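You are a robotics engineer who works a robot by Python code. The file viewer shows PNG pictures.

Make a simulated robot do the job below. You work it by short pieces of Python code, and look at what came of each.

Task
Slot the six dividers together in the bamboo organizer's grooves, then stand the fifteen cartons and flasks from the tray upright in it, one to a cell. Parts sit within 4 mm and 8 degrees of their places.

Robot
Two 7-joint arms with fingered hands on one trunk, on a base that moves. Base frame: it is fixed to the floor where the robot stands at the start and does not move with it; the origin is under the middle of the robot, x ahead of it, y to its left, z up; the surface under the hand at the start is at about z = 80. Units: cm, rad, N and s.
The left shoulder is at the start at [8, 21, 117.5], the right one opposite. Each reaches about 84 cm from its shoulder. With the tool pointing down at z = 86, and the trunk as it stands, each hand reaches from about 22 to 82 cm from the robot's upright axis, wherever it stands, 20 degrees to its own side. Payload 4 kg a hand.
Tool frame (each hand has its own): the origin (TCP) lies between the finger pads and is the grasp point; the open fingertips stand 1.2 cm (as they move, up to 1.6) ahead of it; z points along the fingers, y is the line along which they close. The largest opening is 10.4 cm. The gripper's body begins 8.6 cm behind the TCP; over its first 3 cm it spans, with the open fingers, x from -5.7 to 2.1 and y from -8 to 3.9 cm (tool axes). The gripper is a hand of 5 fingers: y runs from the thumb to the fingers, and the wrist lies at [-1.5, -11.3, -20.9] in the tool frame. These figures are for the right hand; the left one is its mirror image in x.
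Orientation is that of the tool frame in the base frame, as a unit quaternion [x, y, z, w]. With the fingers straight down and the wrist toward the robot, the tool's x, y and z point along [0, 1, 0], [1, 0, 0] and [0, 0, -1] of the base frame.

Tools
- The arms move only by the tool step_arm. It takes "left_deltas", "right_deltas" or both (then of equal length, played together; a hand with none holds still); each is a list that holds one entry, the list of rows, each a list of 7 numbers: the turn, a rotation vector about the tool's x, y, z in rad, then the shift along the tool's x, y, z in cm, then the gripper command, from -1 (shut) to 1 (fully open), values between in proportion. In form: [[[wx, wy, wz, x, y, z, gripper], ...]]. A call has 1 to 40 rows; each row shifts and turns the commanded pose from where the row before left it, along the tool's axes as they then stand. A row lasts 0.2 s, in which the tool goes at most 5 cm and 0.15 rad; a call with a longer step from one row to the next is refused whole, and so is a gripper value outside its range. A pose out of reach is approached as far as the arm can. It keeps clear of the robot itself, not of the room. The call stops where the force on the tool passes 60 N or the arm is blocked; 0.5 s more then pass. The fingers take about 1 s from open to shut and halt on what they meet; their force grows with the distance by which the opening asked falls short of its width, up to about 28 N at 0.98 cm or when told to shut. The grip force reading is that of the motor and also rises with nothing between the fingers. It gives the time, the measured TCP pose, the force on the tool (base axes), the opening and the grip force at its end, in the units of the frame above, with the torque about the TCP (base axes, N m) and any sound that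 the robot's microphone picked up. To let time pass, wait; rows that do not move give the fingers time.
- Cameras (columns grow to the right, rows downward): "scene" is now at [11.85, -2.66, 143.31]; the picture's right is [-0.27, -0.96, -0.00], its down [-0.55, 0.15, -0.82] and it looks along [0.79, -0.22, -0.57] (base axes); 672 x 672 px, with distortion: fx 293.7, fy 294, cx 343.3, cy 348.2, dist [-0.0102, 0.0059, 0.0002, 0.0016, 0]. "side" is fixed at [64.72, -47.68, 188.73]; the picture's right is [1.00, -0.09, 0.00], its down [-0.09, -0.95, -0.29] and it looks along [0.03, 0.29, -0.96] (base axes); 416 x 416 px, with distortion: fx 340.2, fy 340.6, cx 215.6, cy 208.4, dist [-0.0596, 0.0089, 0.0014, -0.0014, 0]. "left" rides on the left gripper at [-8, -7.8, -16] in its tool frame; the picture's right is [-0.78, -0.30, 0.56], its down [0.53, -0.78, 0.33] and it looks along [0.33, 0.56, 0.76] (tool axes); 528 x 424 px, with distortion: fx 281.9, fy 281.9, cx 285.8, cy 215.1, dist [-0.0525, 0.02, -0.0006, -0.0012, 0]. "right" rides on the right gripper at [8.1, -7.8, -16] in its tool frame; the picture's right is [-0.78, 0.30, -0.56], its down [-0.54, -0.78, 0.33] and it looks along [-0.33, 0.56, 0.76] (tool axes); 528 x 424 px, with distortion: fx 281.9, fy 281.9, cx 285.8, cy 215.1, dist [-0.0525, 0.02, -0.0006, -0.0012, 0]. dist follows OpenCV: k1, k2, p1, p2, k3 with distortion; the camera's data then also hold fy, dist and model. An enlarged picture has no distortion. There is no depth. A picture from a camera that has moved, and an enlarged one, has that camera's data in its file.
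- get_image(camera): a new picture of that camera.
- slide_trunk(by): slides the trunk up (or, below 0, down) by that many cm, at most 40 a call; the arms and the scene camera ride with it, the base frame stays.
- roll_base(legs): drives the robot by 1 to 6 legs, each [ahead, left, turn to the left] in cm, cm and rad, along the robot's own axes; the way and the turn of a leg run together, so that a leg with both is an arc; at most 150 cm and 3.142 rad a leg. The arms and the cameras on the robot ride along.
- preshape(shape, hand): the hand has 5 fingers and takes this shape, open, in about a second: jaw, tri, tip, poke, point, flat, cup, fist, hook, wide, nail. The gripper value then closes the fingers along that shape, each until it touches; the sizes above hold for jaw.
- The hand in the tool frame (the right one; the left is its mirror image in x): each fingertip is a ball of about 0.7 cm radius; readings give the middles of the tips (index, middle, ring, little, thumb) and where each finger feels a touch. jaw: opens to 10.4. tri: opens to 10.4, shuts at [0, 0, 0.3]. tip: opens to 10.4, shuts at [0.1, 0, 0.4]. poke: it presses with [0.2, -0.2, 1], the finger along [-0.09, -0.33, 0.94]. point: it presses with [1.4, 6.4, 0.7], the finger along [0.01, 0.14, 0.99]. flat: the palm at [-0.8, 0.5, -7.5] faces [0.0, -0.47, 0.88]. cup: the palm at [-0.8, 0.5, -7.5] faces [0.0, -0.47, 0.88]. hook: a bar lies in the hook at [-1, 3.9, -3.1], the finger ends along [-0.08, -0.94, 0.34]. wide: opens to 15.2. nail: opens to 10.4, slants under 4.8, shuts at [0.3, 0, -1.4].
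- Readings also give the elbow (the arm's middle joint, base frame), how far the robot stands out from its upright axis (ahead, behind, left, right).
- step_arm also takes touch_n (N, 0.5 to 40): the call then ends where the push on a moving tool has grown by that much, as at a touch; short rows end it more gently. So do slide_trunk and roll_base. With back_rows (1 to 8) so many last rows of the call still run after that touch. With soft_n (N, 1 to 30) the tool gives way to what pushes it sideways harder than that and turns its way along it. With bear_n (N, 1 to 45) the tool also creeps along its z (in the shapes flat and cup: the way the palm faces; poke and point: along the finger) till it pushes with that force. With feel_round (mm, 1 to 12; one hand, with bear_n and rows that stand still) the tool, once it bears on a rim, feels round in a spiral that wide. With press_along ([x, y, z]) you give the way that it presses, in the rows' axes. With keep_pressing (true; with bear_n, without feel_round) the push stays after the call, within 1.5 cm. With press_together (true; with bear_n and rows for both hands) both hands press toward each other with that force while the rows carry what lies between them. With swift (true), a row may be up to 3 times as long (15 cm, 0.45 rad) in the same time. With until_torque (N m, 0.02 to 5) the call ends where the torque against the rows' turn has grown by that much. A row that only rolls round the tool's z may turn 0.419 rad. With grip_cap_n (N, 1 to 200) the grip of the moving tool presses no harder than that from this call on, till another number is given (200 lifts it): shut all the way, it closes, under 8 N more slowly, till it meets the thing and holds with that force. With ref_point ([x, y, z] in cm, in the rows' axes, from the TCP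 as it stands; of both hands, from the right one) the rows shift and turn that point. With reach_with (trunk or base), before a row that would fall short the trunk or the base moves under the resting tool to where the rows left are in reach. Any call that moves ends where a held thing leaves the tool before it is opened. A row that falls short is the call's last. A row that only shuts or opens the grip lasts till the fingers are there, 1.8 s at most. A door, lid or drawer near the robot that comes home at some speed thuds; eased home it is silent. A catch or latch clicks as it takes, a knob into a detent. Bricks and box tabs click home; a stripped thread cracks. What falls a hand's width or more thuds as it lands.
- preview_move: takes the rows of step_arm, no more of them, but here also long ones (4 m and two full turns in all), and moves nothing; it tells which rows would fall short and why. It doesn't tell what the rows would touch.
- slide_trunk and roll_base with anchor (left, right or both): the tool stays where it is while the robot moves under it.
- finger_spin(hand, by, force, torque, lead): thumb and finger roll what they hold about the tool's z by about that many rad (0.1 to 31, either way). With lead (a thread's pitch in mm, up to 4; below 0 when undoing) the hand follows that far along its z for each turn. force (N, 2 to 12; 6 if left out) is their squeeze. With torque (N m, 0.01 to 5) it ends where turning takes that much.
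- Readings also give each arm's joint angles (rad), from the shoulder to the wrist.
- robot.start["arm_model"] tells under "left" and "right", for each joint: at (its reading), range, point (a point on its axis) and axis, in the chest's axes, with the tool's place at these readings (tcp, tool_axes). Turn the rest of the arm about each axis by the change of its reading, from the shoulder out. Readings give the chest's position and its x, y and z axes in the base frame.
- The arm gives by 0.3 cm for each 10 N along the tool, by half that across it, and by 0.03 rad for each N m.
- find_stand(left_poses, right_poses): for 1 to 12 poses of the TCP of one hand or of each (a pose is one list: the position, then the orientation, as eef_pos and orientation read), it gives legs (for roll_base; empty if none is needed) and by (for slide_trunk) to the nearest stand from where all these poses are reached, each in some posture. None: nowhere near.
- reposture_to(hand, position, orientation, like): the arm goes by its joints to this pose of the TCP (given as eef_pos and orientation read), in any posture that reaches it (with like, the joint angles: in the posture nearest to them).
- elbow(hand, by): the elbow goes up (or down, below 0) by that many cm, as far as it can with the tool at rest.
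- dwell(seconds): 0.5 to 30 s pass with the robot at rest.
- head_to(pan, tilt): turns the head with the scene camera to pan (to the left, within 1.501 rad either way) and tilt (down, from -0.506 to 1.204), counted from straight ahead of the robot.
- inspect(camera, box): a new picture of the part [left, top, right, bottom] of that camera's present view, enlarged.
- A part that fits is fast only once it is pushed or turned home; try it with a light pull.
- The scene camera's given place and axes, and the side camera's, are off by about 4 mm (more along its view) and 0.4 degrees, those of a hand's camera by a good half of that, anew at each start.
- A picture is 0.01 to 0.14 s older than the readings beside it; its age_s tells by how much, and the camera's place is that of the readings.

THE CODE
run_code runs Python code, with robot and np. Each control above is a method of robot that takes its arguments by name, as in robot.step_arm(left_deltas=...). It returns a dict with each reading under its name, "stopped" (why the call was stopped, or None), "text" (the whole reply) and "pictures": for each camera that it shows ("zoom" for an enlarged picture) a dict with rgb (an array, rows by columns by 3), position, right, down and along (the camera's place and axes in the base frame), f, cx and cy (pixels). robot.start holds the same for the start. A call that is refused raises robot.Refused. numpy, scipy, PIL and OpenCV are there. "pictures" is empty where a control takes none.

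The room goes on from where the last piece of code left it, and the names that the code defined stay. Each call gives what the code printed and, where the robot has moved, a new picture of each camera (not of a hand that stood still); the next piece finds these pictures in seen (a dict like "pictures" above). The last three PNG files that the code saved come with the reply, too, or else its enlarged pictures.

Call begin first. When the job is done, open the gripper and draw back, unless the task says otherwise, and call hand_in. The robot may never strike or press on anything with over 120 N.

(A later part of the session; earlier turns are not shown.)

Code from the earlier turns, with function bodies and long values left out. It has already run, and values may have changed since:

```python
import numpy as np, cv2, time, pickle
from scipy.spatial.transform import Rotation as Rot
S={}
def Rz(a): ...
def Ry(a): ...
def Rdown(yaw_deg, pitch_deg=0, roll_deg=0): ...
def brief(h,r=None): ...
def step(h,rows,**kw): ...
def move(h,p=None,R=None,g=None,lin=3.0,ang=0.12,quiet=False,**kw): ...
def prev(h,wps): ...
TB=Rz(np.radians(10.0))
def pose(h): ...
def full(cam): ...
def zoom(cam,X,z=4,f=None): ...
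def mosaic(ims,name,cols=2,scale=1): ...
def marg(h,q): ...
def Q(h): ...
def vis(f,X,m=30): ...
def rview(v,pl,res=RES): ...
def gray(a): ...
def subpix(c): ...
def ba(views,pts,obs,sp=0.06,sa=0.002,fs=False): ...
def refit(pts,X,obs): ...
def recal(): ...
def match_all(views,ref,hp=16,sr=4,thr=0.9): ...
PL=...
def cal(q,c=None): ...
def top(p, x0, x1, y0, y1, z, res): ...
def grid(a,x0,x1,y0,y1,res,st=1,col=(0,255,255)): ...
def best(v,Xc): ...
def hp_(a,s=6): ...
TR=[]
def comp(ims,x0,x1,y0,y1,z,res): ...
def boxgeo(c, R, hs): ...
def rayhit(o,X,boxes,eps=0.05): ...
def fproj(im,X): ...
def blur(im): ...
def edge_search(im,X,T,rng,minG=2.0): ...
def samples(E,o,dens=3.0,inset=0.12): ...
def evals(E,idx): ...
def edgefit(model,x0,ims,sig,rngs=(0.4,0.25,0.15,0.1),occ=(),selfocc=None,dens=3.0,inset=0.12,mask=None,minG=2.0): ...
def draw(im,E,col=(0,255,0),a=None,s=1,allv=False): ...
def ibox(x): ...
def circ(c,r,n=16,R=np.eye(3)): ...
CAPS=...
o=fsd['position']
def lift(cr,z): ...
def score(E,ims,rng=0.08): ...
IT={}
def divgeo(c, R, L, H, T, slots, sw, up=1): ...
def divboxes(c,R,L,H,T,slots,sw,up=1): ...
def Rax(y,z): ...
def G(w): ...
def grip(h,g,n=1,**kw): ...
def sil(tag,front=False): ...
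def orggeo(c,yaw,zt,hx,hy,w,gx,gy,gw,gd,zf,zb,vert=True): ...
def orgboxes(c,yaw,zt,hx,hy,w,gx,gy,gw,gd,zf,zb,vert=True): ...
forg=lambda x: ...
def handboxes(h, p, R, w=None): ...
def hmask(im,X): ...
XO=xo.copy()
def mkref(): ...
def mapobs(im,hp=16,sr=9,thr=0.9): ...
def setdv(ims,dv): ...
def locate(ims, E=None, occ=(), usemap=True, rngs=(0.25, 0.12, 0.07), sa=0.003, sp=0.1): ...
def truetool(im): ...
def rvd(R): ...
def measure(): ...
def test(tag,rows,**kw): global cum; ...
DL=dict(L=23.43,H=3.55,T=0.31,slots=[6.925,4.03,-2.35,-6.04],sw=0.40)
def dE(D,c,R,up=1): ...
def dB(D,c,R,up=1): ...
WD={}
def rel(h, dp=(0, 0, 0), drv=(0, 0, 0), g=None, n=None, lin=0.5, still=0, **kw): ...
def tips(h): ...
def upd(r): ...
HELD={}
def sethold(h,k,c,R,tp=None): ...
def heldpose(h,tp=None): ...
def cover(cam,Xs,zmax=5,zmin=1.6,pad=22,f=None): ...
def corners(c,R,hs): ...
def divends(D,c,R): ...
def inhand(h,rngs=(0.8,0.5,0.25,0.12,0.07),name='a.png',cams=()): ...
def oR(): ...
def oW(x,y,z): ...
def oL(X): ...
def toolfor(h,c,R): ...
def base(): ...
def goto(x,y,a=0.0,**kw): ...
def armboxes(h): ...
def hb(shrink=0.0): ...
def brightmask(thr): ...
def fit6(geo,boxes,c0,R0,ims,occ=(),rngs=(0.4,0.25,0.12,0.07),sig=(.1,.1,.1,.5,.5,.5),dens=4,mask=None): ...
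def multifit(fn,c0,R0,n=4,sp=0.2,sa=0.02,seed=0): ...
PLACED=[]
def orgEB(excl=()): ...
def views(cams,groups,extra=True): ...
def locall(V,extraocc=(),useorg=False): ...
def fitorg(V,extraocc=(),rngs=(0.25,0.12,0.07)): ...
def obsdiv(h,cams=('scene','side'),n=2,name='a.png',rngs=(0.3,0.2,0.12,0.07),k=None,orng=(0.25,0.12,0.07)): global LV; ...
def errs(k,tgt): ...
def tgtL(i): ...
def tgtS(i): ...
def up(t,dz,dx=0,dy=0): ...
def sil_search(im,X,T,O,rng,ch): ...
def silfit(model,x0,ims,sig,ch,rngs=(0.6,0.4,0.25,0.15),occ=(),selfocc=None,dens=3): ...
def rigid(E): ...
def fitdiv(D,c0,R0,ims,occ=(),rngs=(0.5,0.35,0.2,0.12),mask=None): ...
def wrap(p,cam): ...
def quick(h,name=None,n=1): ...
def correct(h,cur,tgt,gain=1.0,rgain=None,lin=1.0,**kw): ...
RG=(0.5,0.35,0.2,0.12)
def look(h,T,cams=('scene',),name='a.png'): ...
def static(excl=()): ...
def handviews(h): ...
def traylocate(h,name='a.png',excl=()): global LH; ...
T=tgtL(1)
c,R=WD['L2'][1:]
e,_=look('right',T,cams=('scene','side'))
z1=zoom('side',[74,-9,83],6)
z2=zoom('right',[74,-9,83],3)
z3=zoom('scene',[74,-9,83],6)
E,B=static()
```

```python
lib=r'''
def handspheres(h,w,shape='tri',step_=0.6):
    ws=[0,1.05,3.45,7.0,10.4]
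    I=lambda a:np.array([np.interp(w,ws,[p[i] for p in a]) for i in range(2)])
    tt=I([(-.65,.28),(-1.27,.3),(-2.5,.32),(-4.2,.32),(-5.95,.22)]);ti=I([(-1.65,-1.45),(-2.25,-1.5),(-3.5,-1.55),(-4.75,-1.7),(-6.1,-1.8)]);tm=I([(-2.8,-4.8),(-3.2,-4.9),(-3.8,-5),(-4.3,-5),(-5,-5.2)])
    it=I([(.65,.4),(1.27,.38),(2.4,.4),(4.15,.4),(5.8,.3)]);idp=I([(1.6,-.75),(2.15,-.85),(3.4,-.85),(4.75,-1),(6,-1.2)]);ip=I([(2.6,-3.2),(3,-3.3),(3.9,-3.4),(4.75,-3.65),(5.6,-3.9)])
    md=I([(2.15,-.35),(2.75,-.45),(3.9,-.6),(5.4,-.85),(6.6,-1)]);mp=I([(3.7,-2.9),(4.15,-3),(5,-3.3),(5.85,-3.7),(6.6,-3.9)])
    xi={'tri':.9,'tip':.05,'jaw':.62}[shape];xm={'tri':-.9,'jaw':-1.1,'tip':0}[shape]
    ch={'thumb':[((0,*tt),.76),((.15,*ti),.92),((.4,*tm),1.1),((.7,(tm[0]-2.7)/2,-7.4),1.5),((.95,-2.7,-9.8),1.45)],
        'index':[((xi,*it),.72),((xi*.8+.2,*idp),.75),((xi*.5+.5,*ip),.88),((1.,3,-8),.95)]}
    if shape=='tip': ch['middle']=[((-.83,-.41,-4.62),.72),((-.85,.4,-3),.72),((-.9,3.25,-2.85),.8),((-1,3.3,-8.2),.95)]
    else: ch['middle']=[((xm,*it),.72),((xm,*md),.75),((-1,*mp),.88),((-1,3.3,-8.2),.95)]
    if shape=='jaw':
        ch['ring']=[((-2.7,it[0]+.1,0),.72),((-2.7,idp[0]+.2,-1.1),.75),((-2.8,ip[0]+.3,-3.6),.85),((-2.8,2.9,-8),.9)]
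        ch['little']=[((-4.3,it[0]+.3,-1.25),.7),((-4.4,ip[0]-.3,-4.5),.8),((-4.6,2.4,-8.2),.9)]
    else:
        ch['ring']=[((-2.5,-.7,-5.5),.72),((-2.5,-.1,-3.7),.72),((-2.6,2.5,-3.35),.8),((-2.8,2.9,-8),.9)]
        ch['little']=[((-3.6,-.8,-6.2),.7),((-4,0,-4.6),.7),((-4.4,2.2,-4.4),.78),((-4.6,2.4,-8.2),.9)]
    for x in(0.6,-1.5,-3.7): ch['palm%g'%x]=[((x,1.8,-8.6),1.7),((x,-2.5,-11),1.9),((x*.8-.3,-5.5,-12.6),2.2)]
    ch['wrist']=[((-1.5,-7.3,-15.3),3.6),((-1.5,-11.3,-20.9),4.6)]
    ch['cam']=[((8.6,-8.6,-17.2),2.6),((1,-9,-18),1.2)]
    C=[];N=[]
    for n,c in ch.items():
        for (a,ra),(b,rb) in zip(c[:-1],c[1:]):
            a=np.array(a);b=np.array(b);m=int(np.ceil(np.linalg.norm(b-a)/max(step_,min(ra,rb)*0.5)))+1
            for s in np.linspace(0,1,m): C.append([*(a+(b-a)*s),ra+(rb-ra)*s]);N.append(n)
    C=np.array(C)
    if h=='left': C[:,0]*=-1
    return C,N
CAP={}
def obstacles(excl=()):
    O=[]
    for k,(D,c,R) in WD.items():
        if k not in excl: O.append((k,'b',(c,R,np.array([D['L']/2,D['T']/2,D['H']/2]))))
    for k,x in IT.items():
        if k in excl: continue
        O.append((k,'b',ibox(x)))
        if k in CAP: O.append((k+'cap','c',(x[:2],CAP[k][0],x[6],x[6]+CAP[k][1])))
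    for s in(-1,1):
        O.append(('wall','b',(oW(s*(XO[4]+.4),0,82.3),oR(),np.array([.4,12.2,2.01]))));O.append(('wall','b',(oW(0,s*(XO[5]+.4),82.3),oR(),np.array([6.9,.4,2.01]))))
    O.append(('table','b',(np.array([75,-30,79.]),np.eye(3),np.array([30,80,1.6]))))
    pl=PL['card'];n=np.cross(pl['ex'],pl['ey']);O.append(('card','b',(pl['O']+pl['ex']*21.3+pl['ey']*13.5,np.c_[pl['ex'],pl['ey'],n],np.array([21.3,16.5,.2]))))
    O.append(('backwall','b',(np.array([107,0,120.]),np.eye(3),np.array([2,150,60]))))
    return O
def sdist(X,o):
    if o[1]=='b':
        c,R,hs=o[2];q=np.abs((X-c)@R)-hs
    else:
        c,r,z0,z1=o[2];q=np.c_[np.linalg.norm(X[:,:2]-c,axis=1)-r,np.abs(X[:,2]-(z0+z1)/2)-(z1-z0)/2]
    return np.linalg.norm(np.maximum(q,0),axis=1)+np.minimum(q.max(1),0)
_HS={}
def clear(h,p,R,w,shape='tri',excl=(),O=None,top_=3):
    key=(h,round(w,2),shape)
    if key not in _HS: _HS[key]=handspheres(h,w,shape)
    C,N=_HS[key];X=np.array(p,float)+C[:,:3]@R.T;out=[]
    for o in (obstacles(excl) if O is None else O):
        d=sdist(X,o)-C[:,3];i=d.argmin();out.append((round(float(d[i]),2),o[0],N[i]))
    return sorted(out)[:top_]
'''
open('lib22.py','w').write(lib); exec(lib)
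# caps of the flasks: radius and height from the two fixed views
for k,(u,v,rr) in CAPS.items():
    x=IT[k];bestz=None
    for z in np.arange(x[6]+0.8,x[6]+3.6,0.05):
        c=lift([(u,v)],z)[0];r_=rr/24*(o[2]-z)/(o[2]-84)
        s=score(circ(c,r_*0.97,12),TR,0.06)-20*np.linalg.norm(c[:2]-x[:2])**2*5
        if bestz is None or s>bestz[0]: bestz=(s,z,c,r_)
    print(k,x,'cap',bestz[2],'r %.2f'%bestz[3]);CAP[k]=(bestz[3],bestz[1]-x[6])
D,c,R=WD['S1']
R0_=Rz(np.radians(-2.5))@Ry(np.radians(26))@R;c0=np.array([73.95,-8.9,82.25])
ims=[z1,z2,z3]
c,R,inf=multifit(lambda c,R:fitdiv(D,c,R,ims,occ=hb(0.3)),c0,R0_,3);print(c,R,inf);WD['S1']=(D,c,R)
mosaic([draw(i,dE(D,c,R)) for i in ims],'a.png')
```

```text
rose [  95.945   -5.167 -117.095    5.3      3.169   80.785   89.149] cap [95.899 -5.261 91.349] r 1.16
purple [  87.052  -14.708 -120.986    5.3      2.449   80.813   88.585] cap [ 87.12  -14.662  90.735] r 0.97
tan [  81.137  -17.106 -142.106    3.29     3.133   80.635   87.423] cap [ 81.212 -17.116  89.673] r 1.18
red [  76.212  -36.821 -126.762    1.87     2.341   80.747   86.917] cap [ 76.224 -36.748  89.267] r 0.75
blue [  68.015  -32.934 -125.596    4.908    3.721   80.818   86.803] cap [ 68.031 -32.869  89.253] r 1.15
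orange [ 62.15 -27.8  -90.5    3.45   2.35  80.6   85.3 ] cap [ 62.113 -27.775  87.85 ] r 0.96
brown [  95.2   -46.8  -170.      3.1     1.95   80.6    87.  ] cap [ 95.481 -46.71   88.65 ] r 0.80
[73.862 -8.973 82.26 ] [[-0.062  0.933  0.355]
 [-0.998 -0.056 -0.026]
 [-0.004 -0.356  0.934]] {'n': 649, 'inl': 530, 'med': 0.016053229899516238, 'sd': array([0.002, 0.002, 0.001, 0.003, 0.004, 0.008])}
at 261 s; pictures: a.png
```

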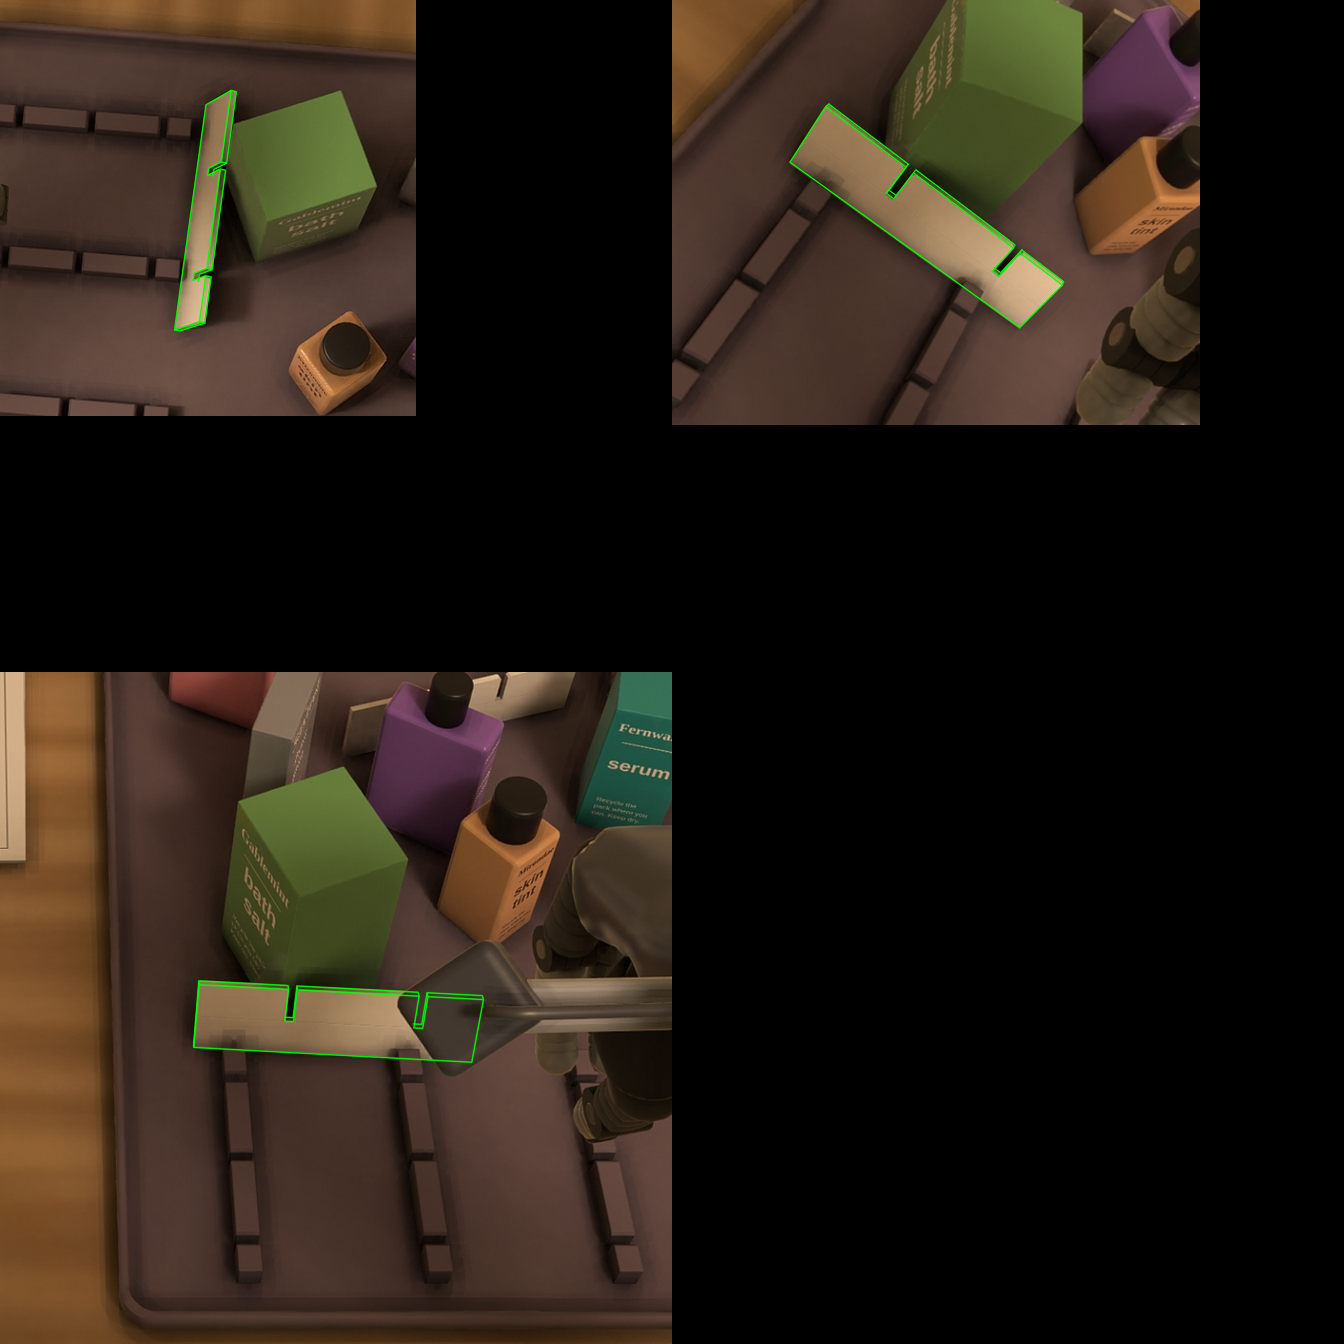

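```python
def divgrip(k,s,flip,depth=0.85,lean=1.0,roll=0):
    D,c,R=WD[k]
    ez=R[:,2];zt=-(ez*lean+np.array([0,0,1.])*(1-lean));zt/=np.linalg.norm(zt)
    xt=R[:,0]*(-1 if flip else 1);xt=xt-zt*(xt@zt);xt/=np.linalg.norm(xt)
    Rt=np.c_[xt,np.cross(zt,xt),zt]@Ry(np.radians(roll))
    tipc=c+R[:,0]*s+ez*(D['H']/2-depth)
    return tipc-Rt[:,2]*0.35,Rt
def pathclear(h,p,R,w,excl,shape='tri',L=10,axis=None):
    O=obstacles(excl);axis=-R[:,2] if axis is None else axis
    return min(clear(h,p+axis*d,R,w,shape,O=O)[0] for d in np.arange(0,L,1.0))
for k in('S1','S2','S3','S4'):
    print(k,WD[k][1],WD[k][2][:,0])
    res=[]
    for h in('right','left'):
      for flip in(0,1):
        for lean in((1,0.5,0) if k=='S1' else (1,)):
          for roll in(0,-15,15):
            for s in(-4.2,-3.5,-2,-1,0,0.8,1.6,2.3,3,3.7,4.4,5):
                p,R=divgrip(k,s,flip,lean=lean,roll=roll);w=1.5
                O=[o_ for o_ in obstacles((k,)) if o_[0]!='table']
                cl=min(clear(h,p-R[:,2]*d,R,w,O=O)[0] for d in (0,1.5,3,5,7))
                res.append((cl,h,round(np.degrees(np.arctan2(R[1,1],R[0,1]))),lean,roll,s))
    seenk=set()
    for r_ in sorted(res,reverse=True):
        key=(r_[1],abs(r_[2])>90,r_[3],r_[4]!=0)
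        if key not in seenk and r_[0][0]>-0.3: seenk.add(key);print('  ',r_)
```

```text
S1 [73.862 -8.973 82.26 ] [-0.062 -0.998 -0.004]
   ((1.3, 'green', 'little'), 'right', 176, 0, -15, 4.4)
   ((1.08, 'green', 'thumb'), 'left', 176, 0.5, 0, 5)
   ((0.96, 'green', 'thumb'), 'left', 176, 0, -15, 3.7)
   ((0.93, 'green', 'thumb'), 'left', 176, 0.5, -15, 3.7)
   ((0.87, 'tan', 'middle'), 'right', -4, 0, 0, 5)
   ((0.87, 'purplecap', 'wrist'), 'left', 177, 1, 0, 5)
   ((0.76, 'green', 'little'), 'right', 176, 0, 0, 5)
   ((0.65, 'green', 'thumb'), 'left', 176, 0, 0, 5)
   ((0.4, 'tan', 'middle'), 'right', -4, 0, 15, 4.4)
   ((0.33, 'green', 'palm0.6'), 'right', -4, 0.5, 0, 4.4)
   ((0.18, 'tancap', 'palm-3.7'), 'left', 177, 1, -15, 3)
   ((0.14, 'green', 'little'), 'right', 176, 0.5, -15, 4.4)
   ((-0.02, 'tancap', 'middle'), 'right', -4, 0.5, 15, 3.7)
   ((-0.16, 'green', 'index'), 'right', -3, 1, 0, 3.7)
S2 [ 93.554 -17.473  82.355] [-0.282  0.959  0.   ]
   ((2.77, 'black', 'little'), 'right', 16, 1, 0, -1)
   ((2.6, 'teal', 'thumb'), 'left', 16, 1, 0, -1)
   ((2.42, 'teal', 'thumb'), 'left', 16, 1, 15, 0.8)
   ((1.97, 'purple', 'thumb'), 'right', 16, 1, 15, 1.6)
S3 [ 86.871 -40.209  82.355] [-0.004 -1.     0.   ]
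   ((1.66, 'brown', 'middle'), 'left', 0, 1, 15, 5)
   ((1.61, 'brown', 'middle'), 'right', 0, 1, 15, 5)
   ((1.5, 'S4', 'index'), 'left', 180, 1, -15, 5)
   ((1.47, 'brown', 'middle'), 'right', 0, 1, 0, 5)
   ((1.33, 'S4', 'index'), 'left', 180, 1, 0, 5)
   ((1.27, 'yellow', 'little'), 'left', 0, 1, 0, 5)
   ((0.81, 'S4', 'middle'), 'right', 180, 1, -15, 5)
   ((0.58, 'S4', 'middle'), 'right', 180, 1, 0, 5)
S4 [ 83.563 -37.56   82.355] [-0.202 -0.979  0.   ]
   ((1.1, 'S3', 'thumb'), 'right', 168, 1, 0, 5)
   ((1.0, 'S3', 'thumb'), 'right', 168, 1, 15, 5)
   ((0.75, 'white', 'little'), 'left', 168, 1, 15, 4.4)
   ((0.61, 'S3', 'thumb'), 'left', 168, 1, 0, 2.3)
   ((0.51, 'S3', 'middle'), 'right', -12, 1, -15, 5)
   ((0.49, 'S3', 'middle'), 'right', -12, 1, 0, 5)
   ((0.18, 'white', 'thumb'), 'left', -12, 1, 15, 4.4)
   ((0.16, 'S3', 'middle'), 'left', -12, 1, 0, 5)
at 261 s; pictures: none, as the robot has not moved
```

```python
D,c,R=WD['S1'];print(c+R[:,0]*5.15+R[:,2]*1.775,c+R[:,0]*5.15-R[:,2]*1.775)
pg=np.array([73.4,-14.13,83.62]);Rg=Rdown(-1.5)
print([clear('right',pg+[0,0,d],Rg,2.3) for d in(0,1,2,4,6)])
grip('right',G(2.4),2);tips('right')
r=move('right',pg+[0,0,12],Rg,quiet=True)
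r=move('right',pg+[0,0,2.6],Rg,lin=1.5,touch_n=3)
tp=traylocate('right')
```

```text
[ 74.174 -14.159  83.899] [ 72.914 -14.068  80.582]
[[(0.35, 'S1', 'index'), (0.97, 'green', 'index'), (0.97, 'tan', 'middle')], [(0.26, 'S1', 'index'), (0.99, 'green', 'index'), (1.0, 'tan', 'middle')], [(0.93, 'S1', 'index'), (1.01, 'green', 'index'), (1.33, 'tan', 'middle')], [(1.07, 'green', 'index'), (1.85, 'tancap', 'middle'), (2.09, 'tan', 'middle')], [(1.27, 'green', 'index'), (2.73, 'tancap', 'middle'), (3.14, 'tan', 'middle')]]
right w 2.46 gf 0.1 [[0.9, 1.85, 0.39], [-0.92, 2.0, 0.32], [-2.49, -0.64, -5.46], [-3.6, -0.78, -6.2], [0.01, -1.83, 0.25]] []
right p [ 73.289 -14.199  86.28 ] yaw -2.0 z [-0.004 -0.002 -1.   ] F [-0.8, -0.2, 0.9] w 2.47 gf 0.0 stop None 
   err [-0.111 -0.069  0.06 ] ang 0.58
 true tool [ 73.237 -14.16   86.311] yaw -2.00 z [-0.001 -0.003 -1.   ] dv [-0.056 -0.032  0.049] {'nmap': 0, 'nedge': 974, 'med': 0.0114, 'sd': array([0.008, 0.005, 0.013])}
at 268 s; pictures: scene, right, side, a.png
```

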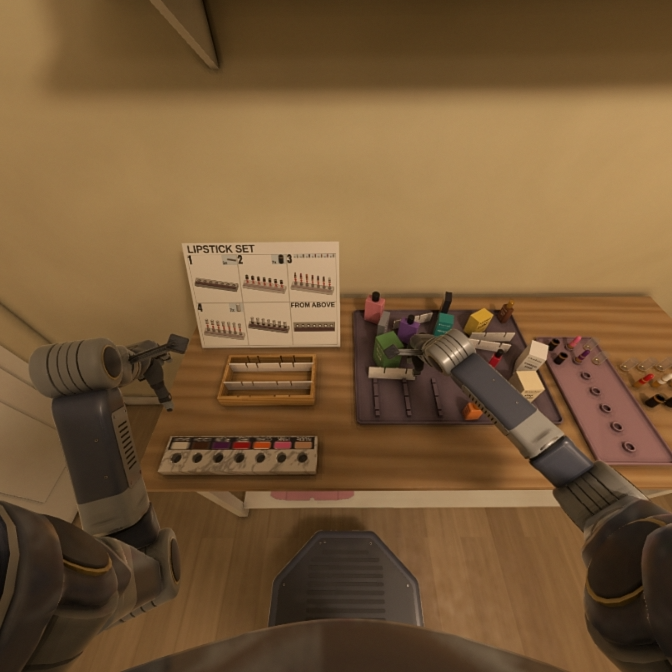

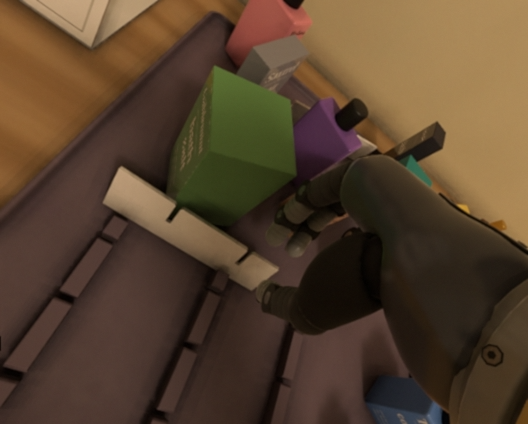

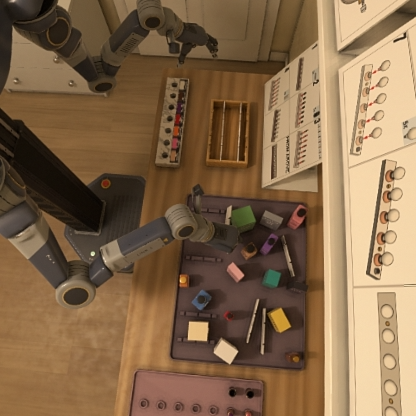

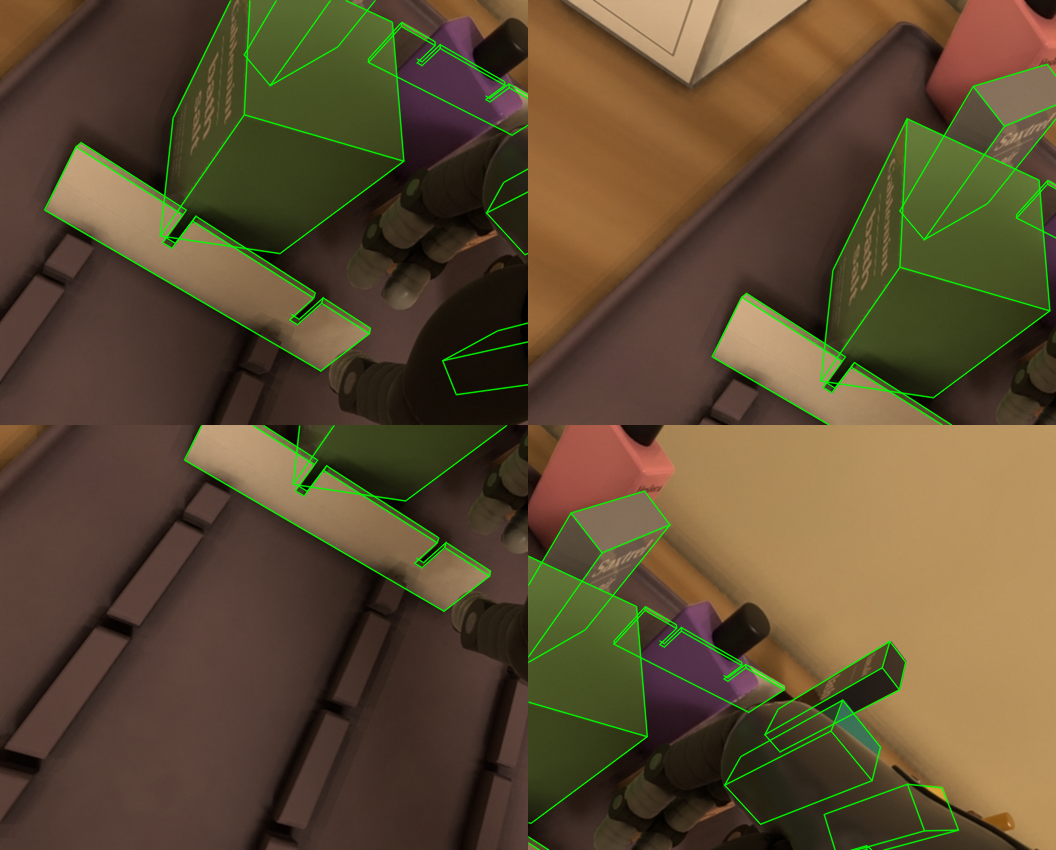

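```python
p,R=tp
r=rel('right',[73.5-p[0],-14.05-p[1],-0.6],n=1,touch_n=3)
r=rel('right',[0,0,83.55-p[2]+0.6],n=2,touch_n=3);brief('right')
if not r['stopped']:
    r=step('right',[[0]*6+[G(w)] for w in(1.8,1.2,0.7)]+[[0]*6+[-1]]*2);tips('right');brief('right')
    c1=np.array([73.45,-8.97,82.35]);R1=Rz(np.radians(-2))@Rz(-np.pi/2)
    sethold('right','S1',c1,R1);quick('right','a.png',n=3)
```

```text
right p [ 73.58  -14.006  83.6  ] yaw -2.0 z [-0.004 -0.002 -1.   ] F [0.1, -0.2, 0.3] w 2.47 gf 0.1 stop None 
right w 0.53 gf 28.2 [[0.7, 0.87, 0.31], [-0.46, 0.79, 0.15], [-2.43, -0.69, -6.34], [-3.56, -0.6, -6.83], [0.21, -0.34, 0.1]] [('right_touch', [[0.71, 0.62, 0.23], [-0.49, 0.5, 0.06], None, None, [0.18, 0.23, 0.2]])]
right p [ 73.558 -13.999  83.61 ] yaw -2.0 z [-0.004 -0.002 -1.   ] F [-0.4, -0.7, 0.3] w 0.53 gf 28.2 stop None 
 in hand c [5.168 0.464 1.171] yaw -3.49 tilt -0.00 lean 11.08 244 249 gf 28.2
at 272 s; pictures: scene, right, side, a.png
```

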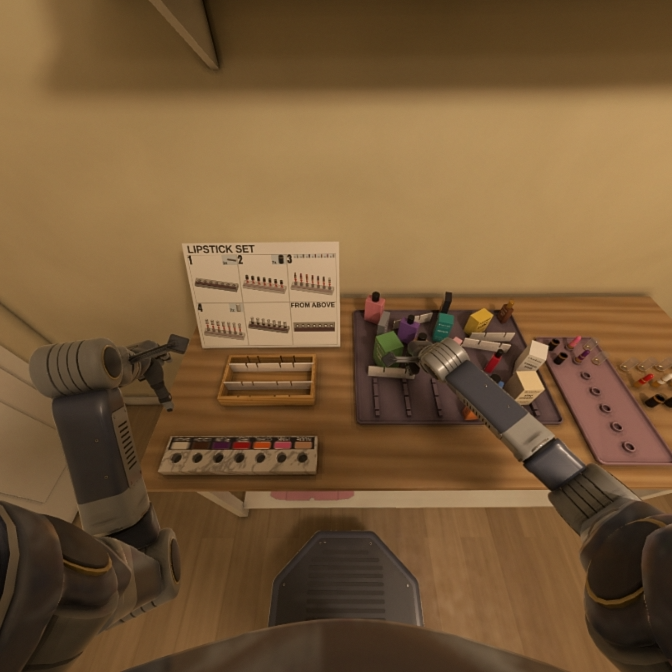

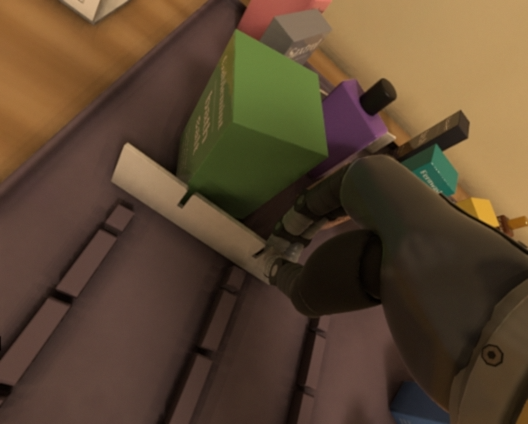

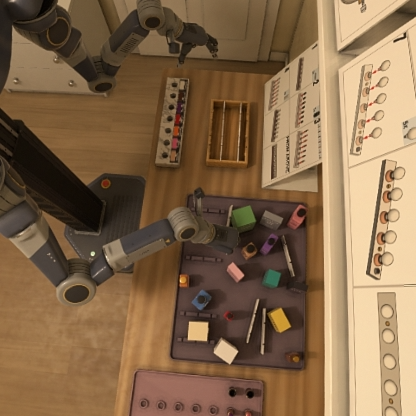

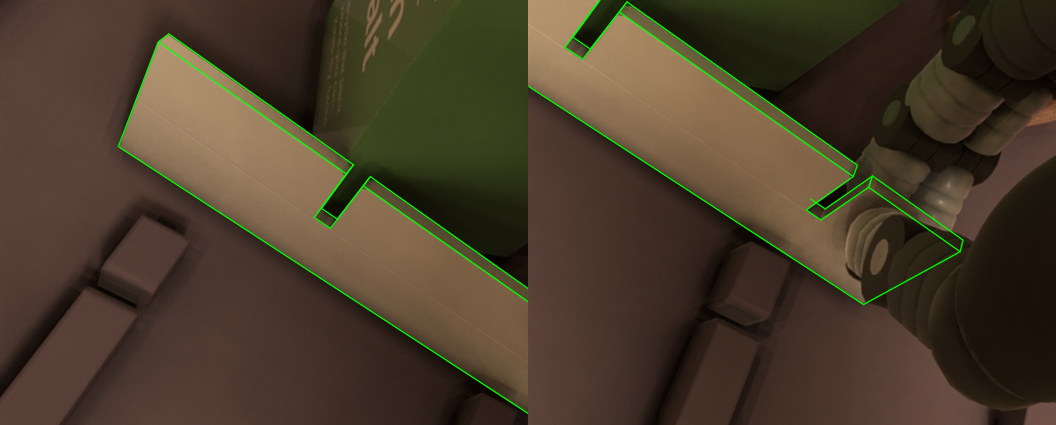

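```python
r=rel('right',[-0.3,0,1.6],n=2,touch_n=5);brief('right');tips('right');quick('right')
r=rel('right',[-2.5,0,1.0],n=2);brief('right');tips('right');quick('right','a.png')
```

```text
right p [ 73.278 -14.252  85.2  ] yaw -2.0 z [-0.004 -0.002 -1.   ] F [0.4, 1.0, 0.6] w 0.53 gf 27.5 stop None 
right w 0.53 gf 27.5 [[0.52, 0.94, 0.34], [-0.59, 0.82, 0.22], [-2.52, -0.44, -6.5], [-3.7, -0.54, -6.95], [0.21, -0.34, 0.1]] [('right_touch', [[0.64, 0.59, 0.19], [-0.65, 0.39, 0.11], None, None, [0.04, 0.18, 0.02]])]
 in hand c [5.101 0.662 1.312] yaw -5.65 tilt -1.46 lean 11.26 295 298 gf 27.5
right p [ 70.804 -14.099  86.12 ] yaw -2.0 z [-0.002  0.001 -1.   ] F [-0.4, -0.2, 0.4] w 0.43 gf 28.0 stop None 
right w 0.43 gf 28.0 [[0.77, 0.97, 0.43], [-0.93, 0.81, 0.26], [-2.52, -0.44, -6.5], [-3.7, -0.54, -6.95], [0.12, -0.31, 0.13]] [('right_touch', [[0.81, 0.49, 0.18], [-0.81, 0.41, 0.26], None, None, [0.1, 0.2, 0.15]])]
 in hand c [5.068 0.672 1.269] yaw -6.06 tilt -0.70 lean 11.58 302 304 gf 28.0
at 274 s; pictures: scene, right, side, a.png
```

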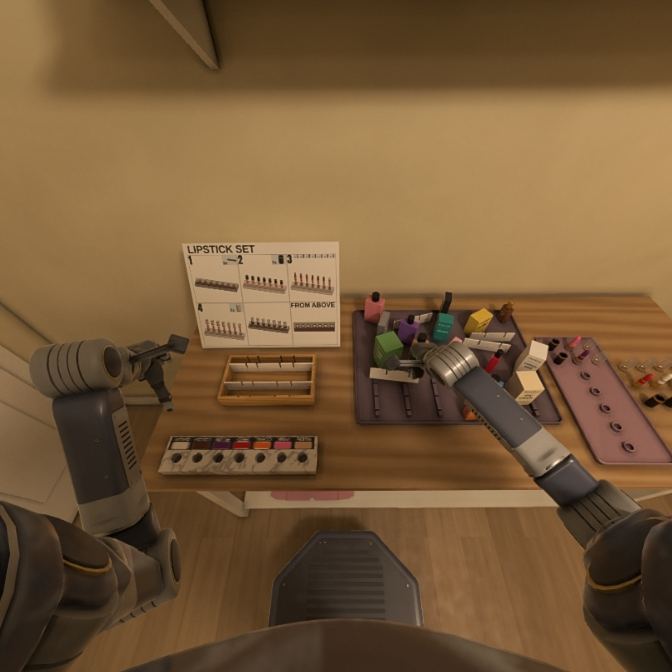

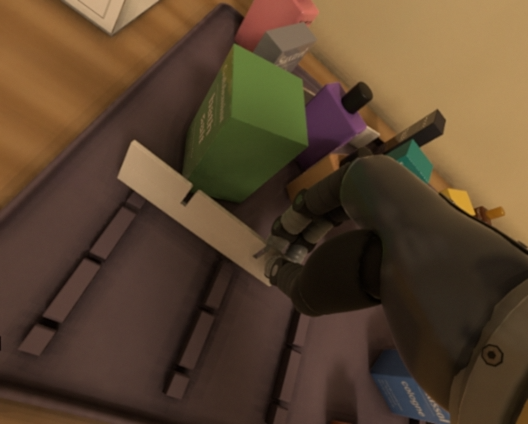

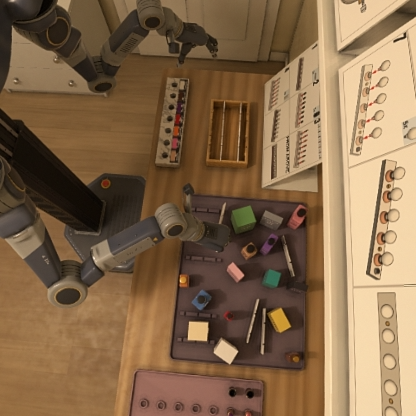

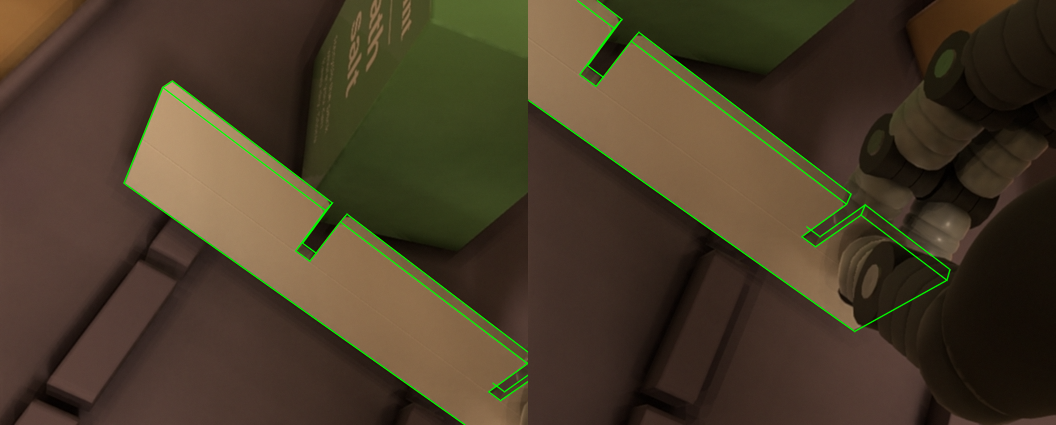

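```python
lib=r'''
def toolclear(h,p,R,w,excl=(),shape='tri'): return clear(h,p,R,w,shape,excl)[0]
def movec(h,p,R,excl=(),lim=0.8,shape=None,**kw):
    # move after checking the straight way for the hand's clearance
    p0,Ra=pose(h);p=np.array(p,float);rv=Rot.from_matrix(Ra.T@R).as_rotvec();shape=shape or S[h+'_shape']
    ex=tuple(excl)+tuple(v[0] for v in HELD.values());O=obstacles(ex)
    n=int(max(2,np.linalg.norm(p-p0)/1.5,np.linalg.norm(rv)/0.1));w=S[h+'_gripper_width']
    cl=min(clear(h,p0+(p-p0)*s,Ra@Rot.from_rotvec(rv*s).as_matrix(),w,shape,O=O)[0] for s in np.linspace(0,1,n+1)[1:])
    if cl[0]<lim: raise RuntimeError('too near: %s'%(cl,))
    r=move(h,p,R,**kw)
    if r['stopped']: raise RuntimeError('stopped: '+r['stopped'])
    p1,R1=pose(h)
    if np.linalg.norm(p1-p)>1.0: raise RuntimeError('fell short')
    return r
def hopose(giver,yc):
    # divider pose for the hand-over: short end down, slots toward the giver
    ex=-np.array([0.447,0,0.894]);ez=np.array([0,-1. if giver=='right' else 1.,0])
    return np.array([62,yc,103.]),np.c_[ex,np.cross(ez,ex),ez]
def takepose(h,c,R,s=0.78,depth=0.9):
    zt=R[:,2];xt=R[:,0]*(1 if h=='left' else -1)
    Rt=np.c_[xt,np.cross(zt,xt),zt]
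    return c+R[:,0]*s-zt*(3.55/2-depth)-zt*0.35,Rt
'''
open('lib23.py','w').write(lib); exec(lib)
HO=hopose('right',2.0)
p,R=toolfor('right',*HO);print(p,R);pl_,Rl=takepose('left',*HO);print(pl_,Rl)
print(prev('right',[([66,-12,98],Rdown(0)),(p,R)])['text'][:60]);print(prev('left',[(pl_+[0,12,2],Rl),(pl_,Rl)])['text'][:60])
movec('right',[67,-13,97],Rdown(-2),lin=2,quiet=True)
movec('right',p,R,lin=2,ang=0.08)
quick('right')
grip('left',G(2.6),2);tips('left')
movec('left',pl_+[0,12,1],Rl)
```

```text
[59.375  0.845 98.585] [[ 0.35   0.918  0.186]
 [ 0.01  -0.202  0.979]
 [ 0.936 -0.341 -0.079]]
[ 61.651   3.225 102.303] [[-0.447  0.894  0.   ]
 [-0.     0.    -1.   ]
 [-0.894 -0.447  0.   ]]
every row is in reach
right fingertips at the last pose, as 
every row is in reach
left fingertips at the last pose, as n
right p [59.362  0.861 98.62 ] yaw -12.4 z [ 0.188  0.979 -0.076] F [0.3, -0.6, -0.3] w 0.42 gf 28.6 stop None 
   err [-0.013  0.016  0.035] ang 0.21
 in hand c [5.086 0.663 1.522] yaw -5.64 tilt -0.45 lean 7.10 239 248 gf 28.6
left w 2.5 gf 0.1 [[-0.89, 2.07, 0.39], [0.9, 1.92, 0.41], [2.48, -0.7, -5.4], [3.62, -0.9, -6.17], [0.0, -2.09, 0.33]] []
left p [ 61.655  15.096 103.37 ] yaw -0.2 z [-0.001 -1.     0.005] F [-0.2, 0.9, -0.5] w 2.48 gf 0.1 stop None 
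   err [ 0.004 -0.129  0.067] ang 0.37
at 286 s; pictures: scene, right, left, side, 855_zoom.png, 856_zoom.png
```

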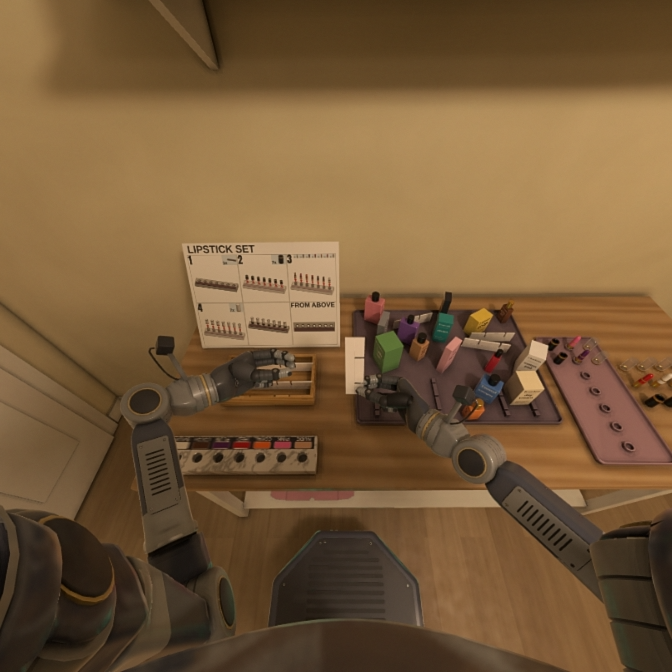

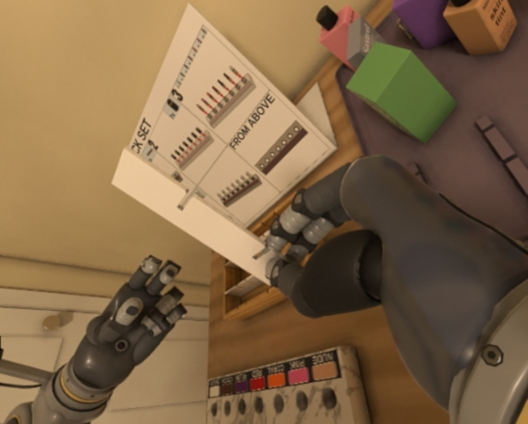

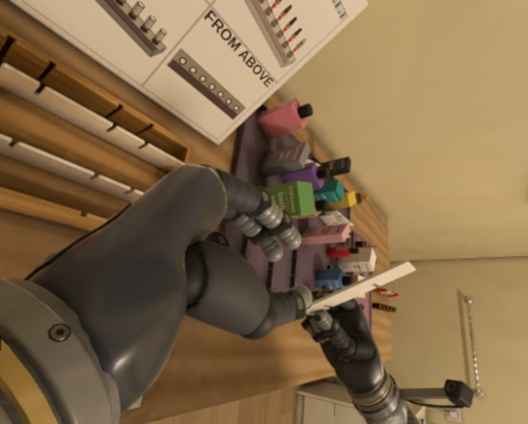

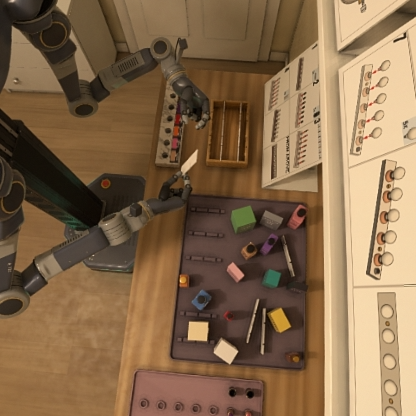

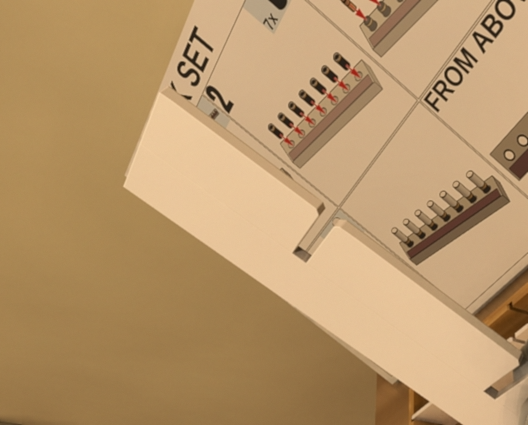

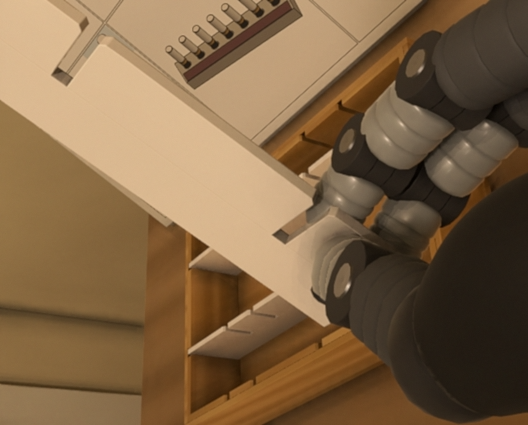

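```python
lib=r'''
def obs2(giver,name='a.png',n=2):
    k=HELD[giver][0];D=WD[k][0];V={};TP={}
    f=full(giver);c,R=heldpose(giver,truetool(f));Xs=np.vstack(divends(D,c,R))
    for cm in('left','right','scene'):
        f=full(cm);ims=[cover(cm,Xs,f=f,pad=25 if cm!='scene' else 10,zmax=6)]
        ex=[zoom(cm,X_,2.2 if cm!='scene' else 4,f) for X_ in([88,14,90],[88,32,90],[55,22,83]) if vis(f,X_,10)][:2]
        dv,inf=locate(ims+ex)
        V[cm]=ims[0]
        if cm!='scene': TP[cm]=truetool(ims[0])
    c,R=heldpose(giver,TP[giver]);ims=list(V.values())
    c,R,inf=multifit(lambda c,R:fitdiv(D,c,R,ims,occ=hb(0.5),mask=brightmask(75)),c,R,n)
    sethold(giver,k,c,R,TP[giver]);WD[k]=(D,c,R);_,ct,Rt=HELD[giver]
    print(' in hand c',ct,'yaw %.2f tilt %.2f lean %.2f'%tuple(np.degrees([Rt[1,0],Rt[2,0],Rt[1,2]])),inf['inl'],inf['n'])
    if name: mosaic([draw(i,dE(D,c,R)) for i in ims],name)
    return c,R,TP
def toolto(h,tp,p,R,lin=1.0,**kw):
    rv=rvd(R@tp[1].T);d=np.array(p)-tp[0]
    return rel(h,d,rv,n=int(max(1,np.ceil(np.linalg.norm(d)/lin),np.ceil(np.linalg.norm(rv)/5))),**kw)
'''
open('lib24.py','w').write(lib); exec(lib)
c,R,TP=obs2('right');tips('right')
p,Rl=takepose('left',c,R);print(p,TP['left'][0])
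r=toolto('left',TP['left'],p-Rl[:,2]*2.8,Rl,lin=2.5);brief('left')
c,R,TP=obs2('right')
p,Rl=takepose('left',c,R);print(Rl.T@(p-TP['left'][0]),rvd(Rl@TP['left'][1].T))
```

```text
in hand c [5.085 0.396 1.253] yaw -3.16 tilt -0.40 lean 9.43 495 581
right w 0.5 gf 28.6 [[0.95, 0.89, 0.35], [-0.99, 0.78, 0.22], [-2.52, -0.44, -6.5], [-3.7, -0.54, -6.95], [-0.05, -0.39, 0.1]] [('right_touch', [[0.9, 0.55, 0.19], [-0.92, 0.45, 0.24], None, None, [-0.01, 0.09, 0.18]])]
[ 61.449   3.357 102.352] [ 61.644  15.199 103.353]
left p [ 61.571   6.247 102.27 ] yaw -2.3 z [-0.032 -0.999  0.02 ] F [-0.2, 0.0, -0.3] w 2.48 gf 0.1 stop None 
 in hand c [5.076 0.405 1.266] yaw -3.09 tilt -0.40 lean 9.64 452 521
[-0.09  -0.061  2.891] [-0.08   0.008  0.238]
at 288 s; pictures: scene, left, side, a.png
```

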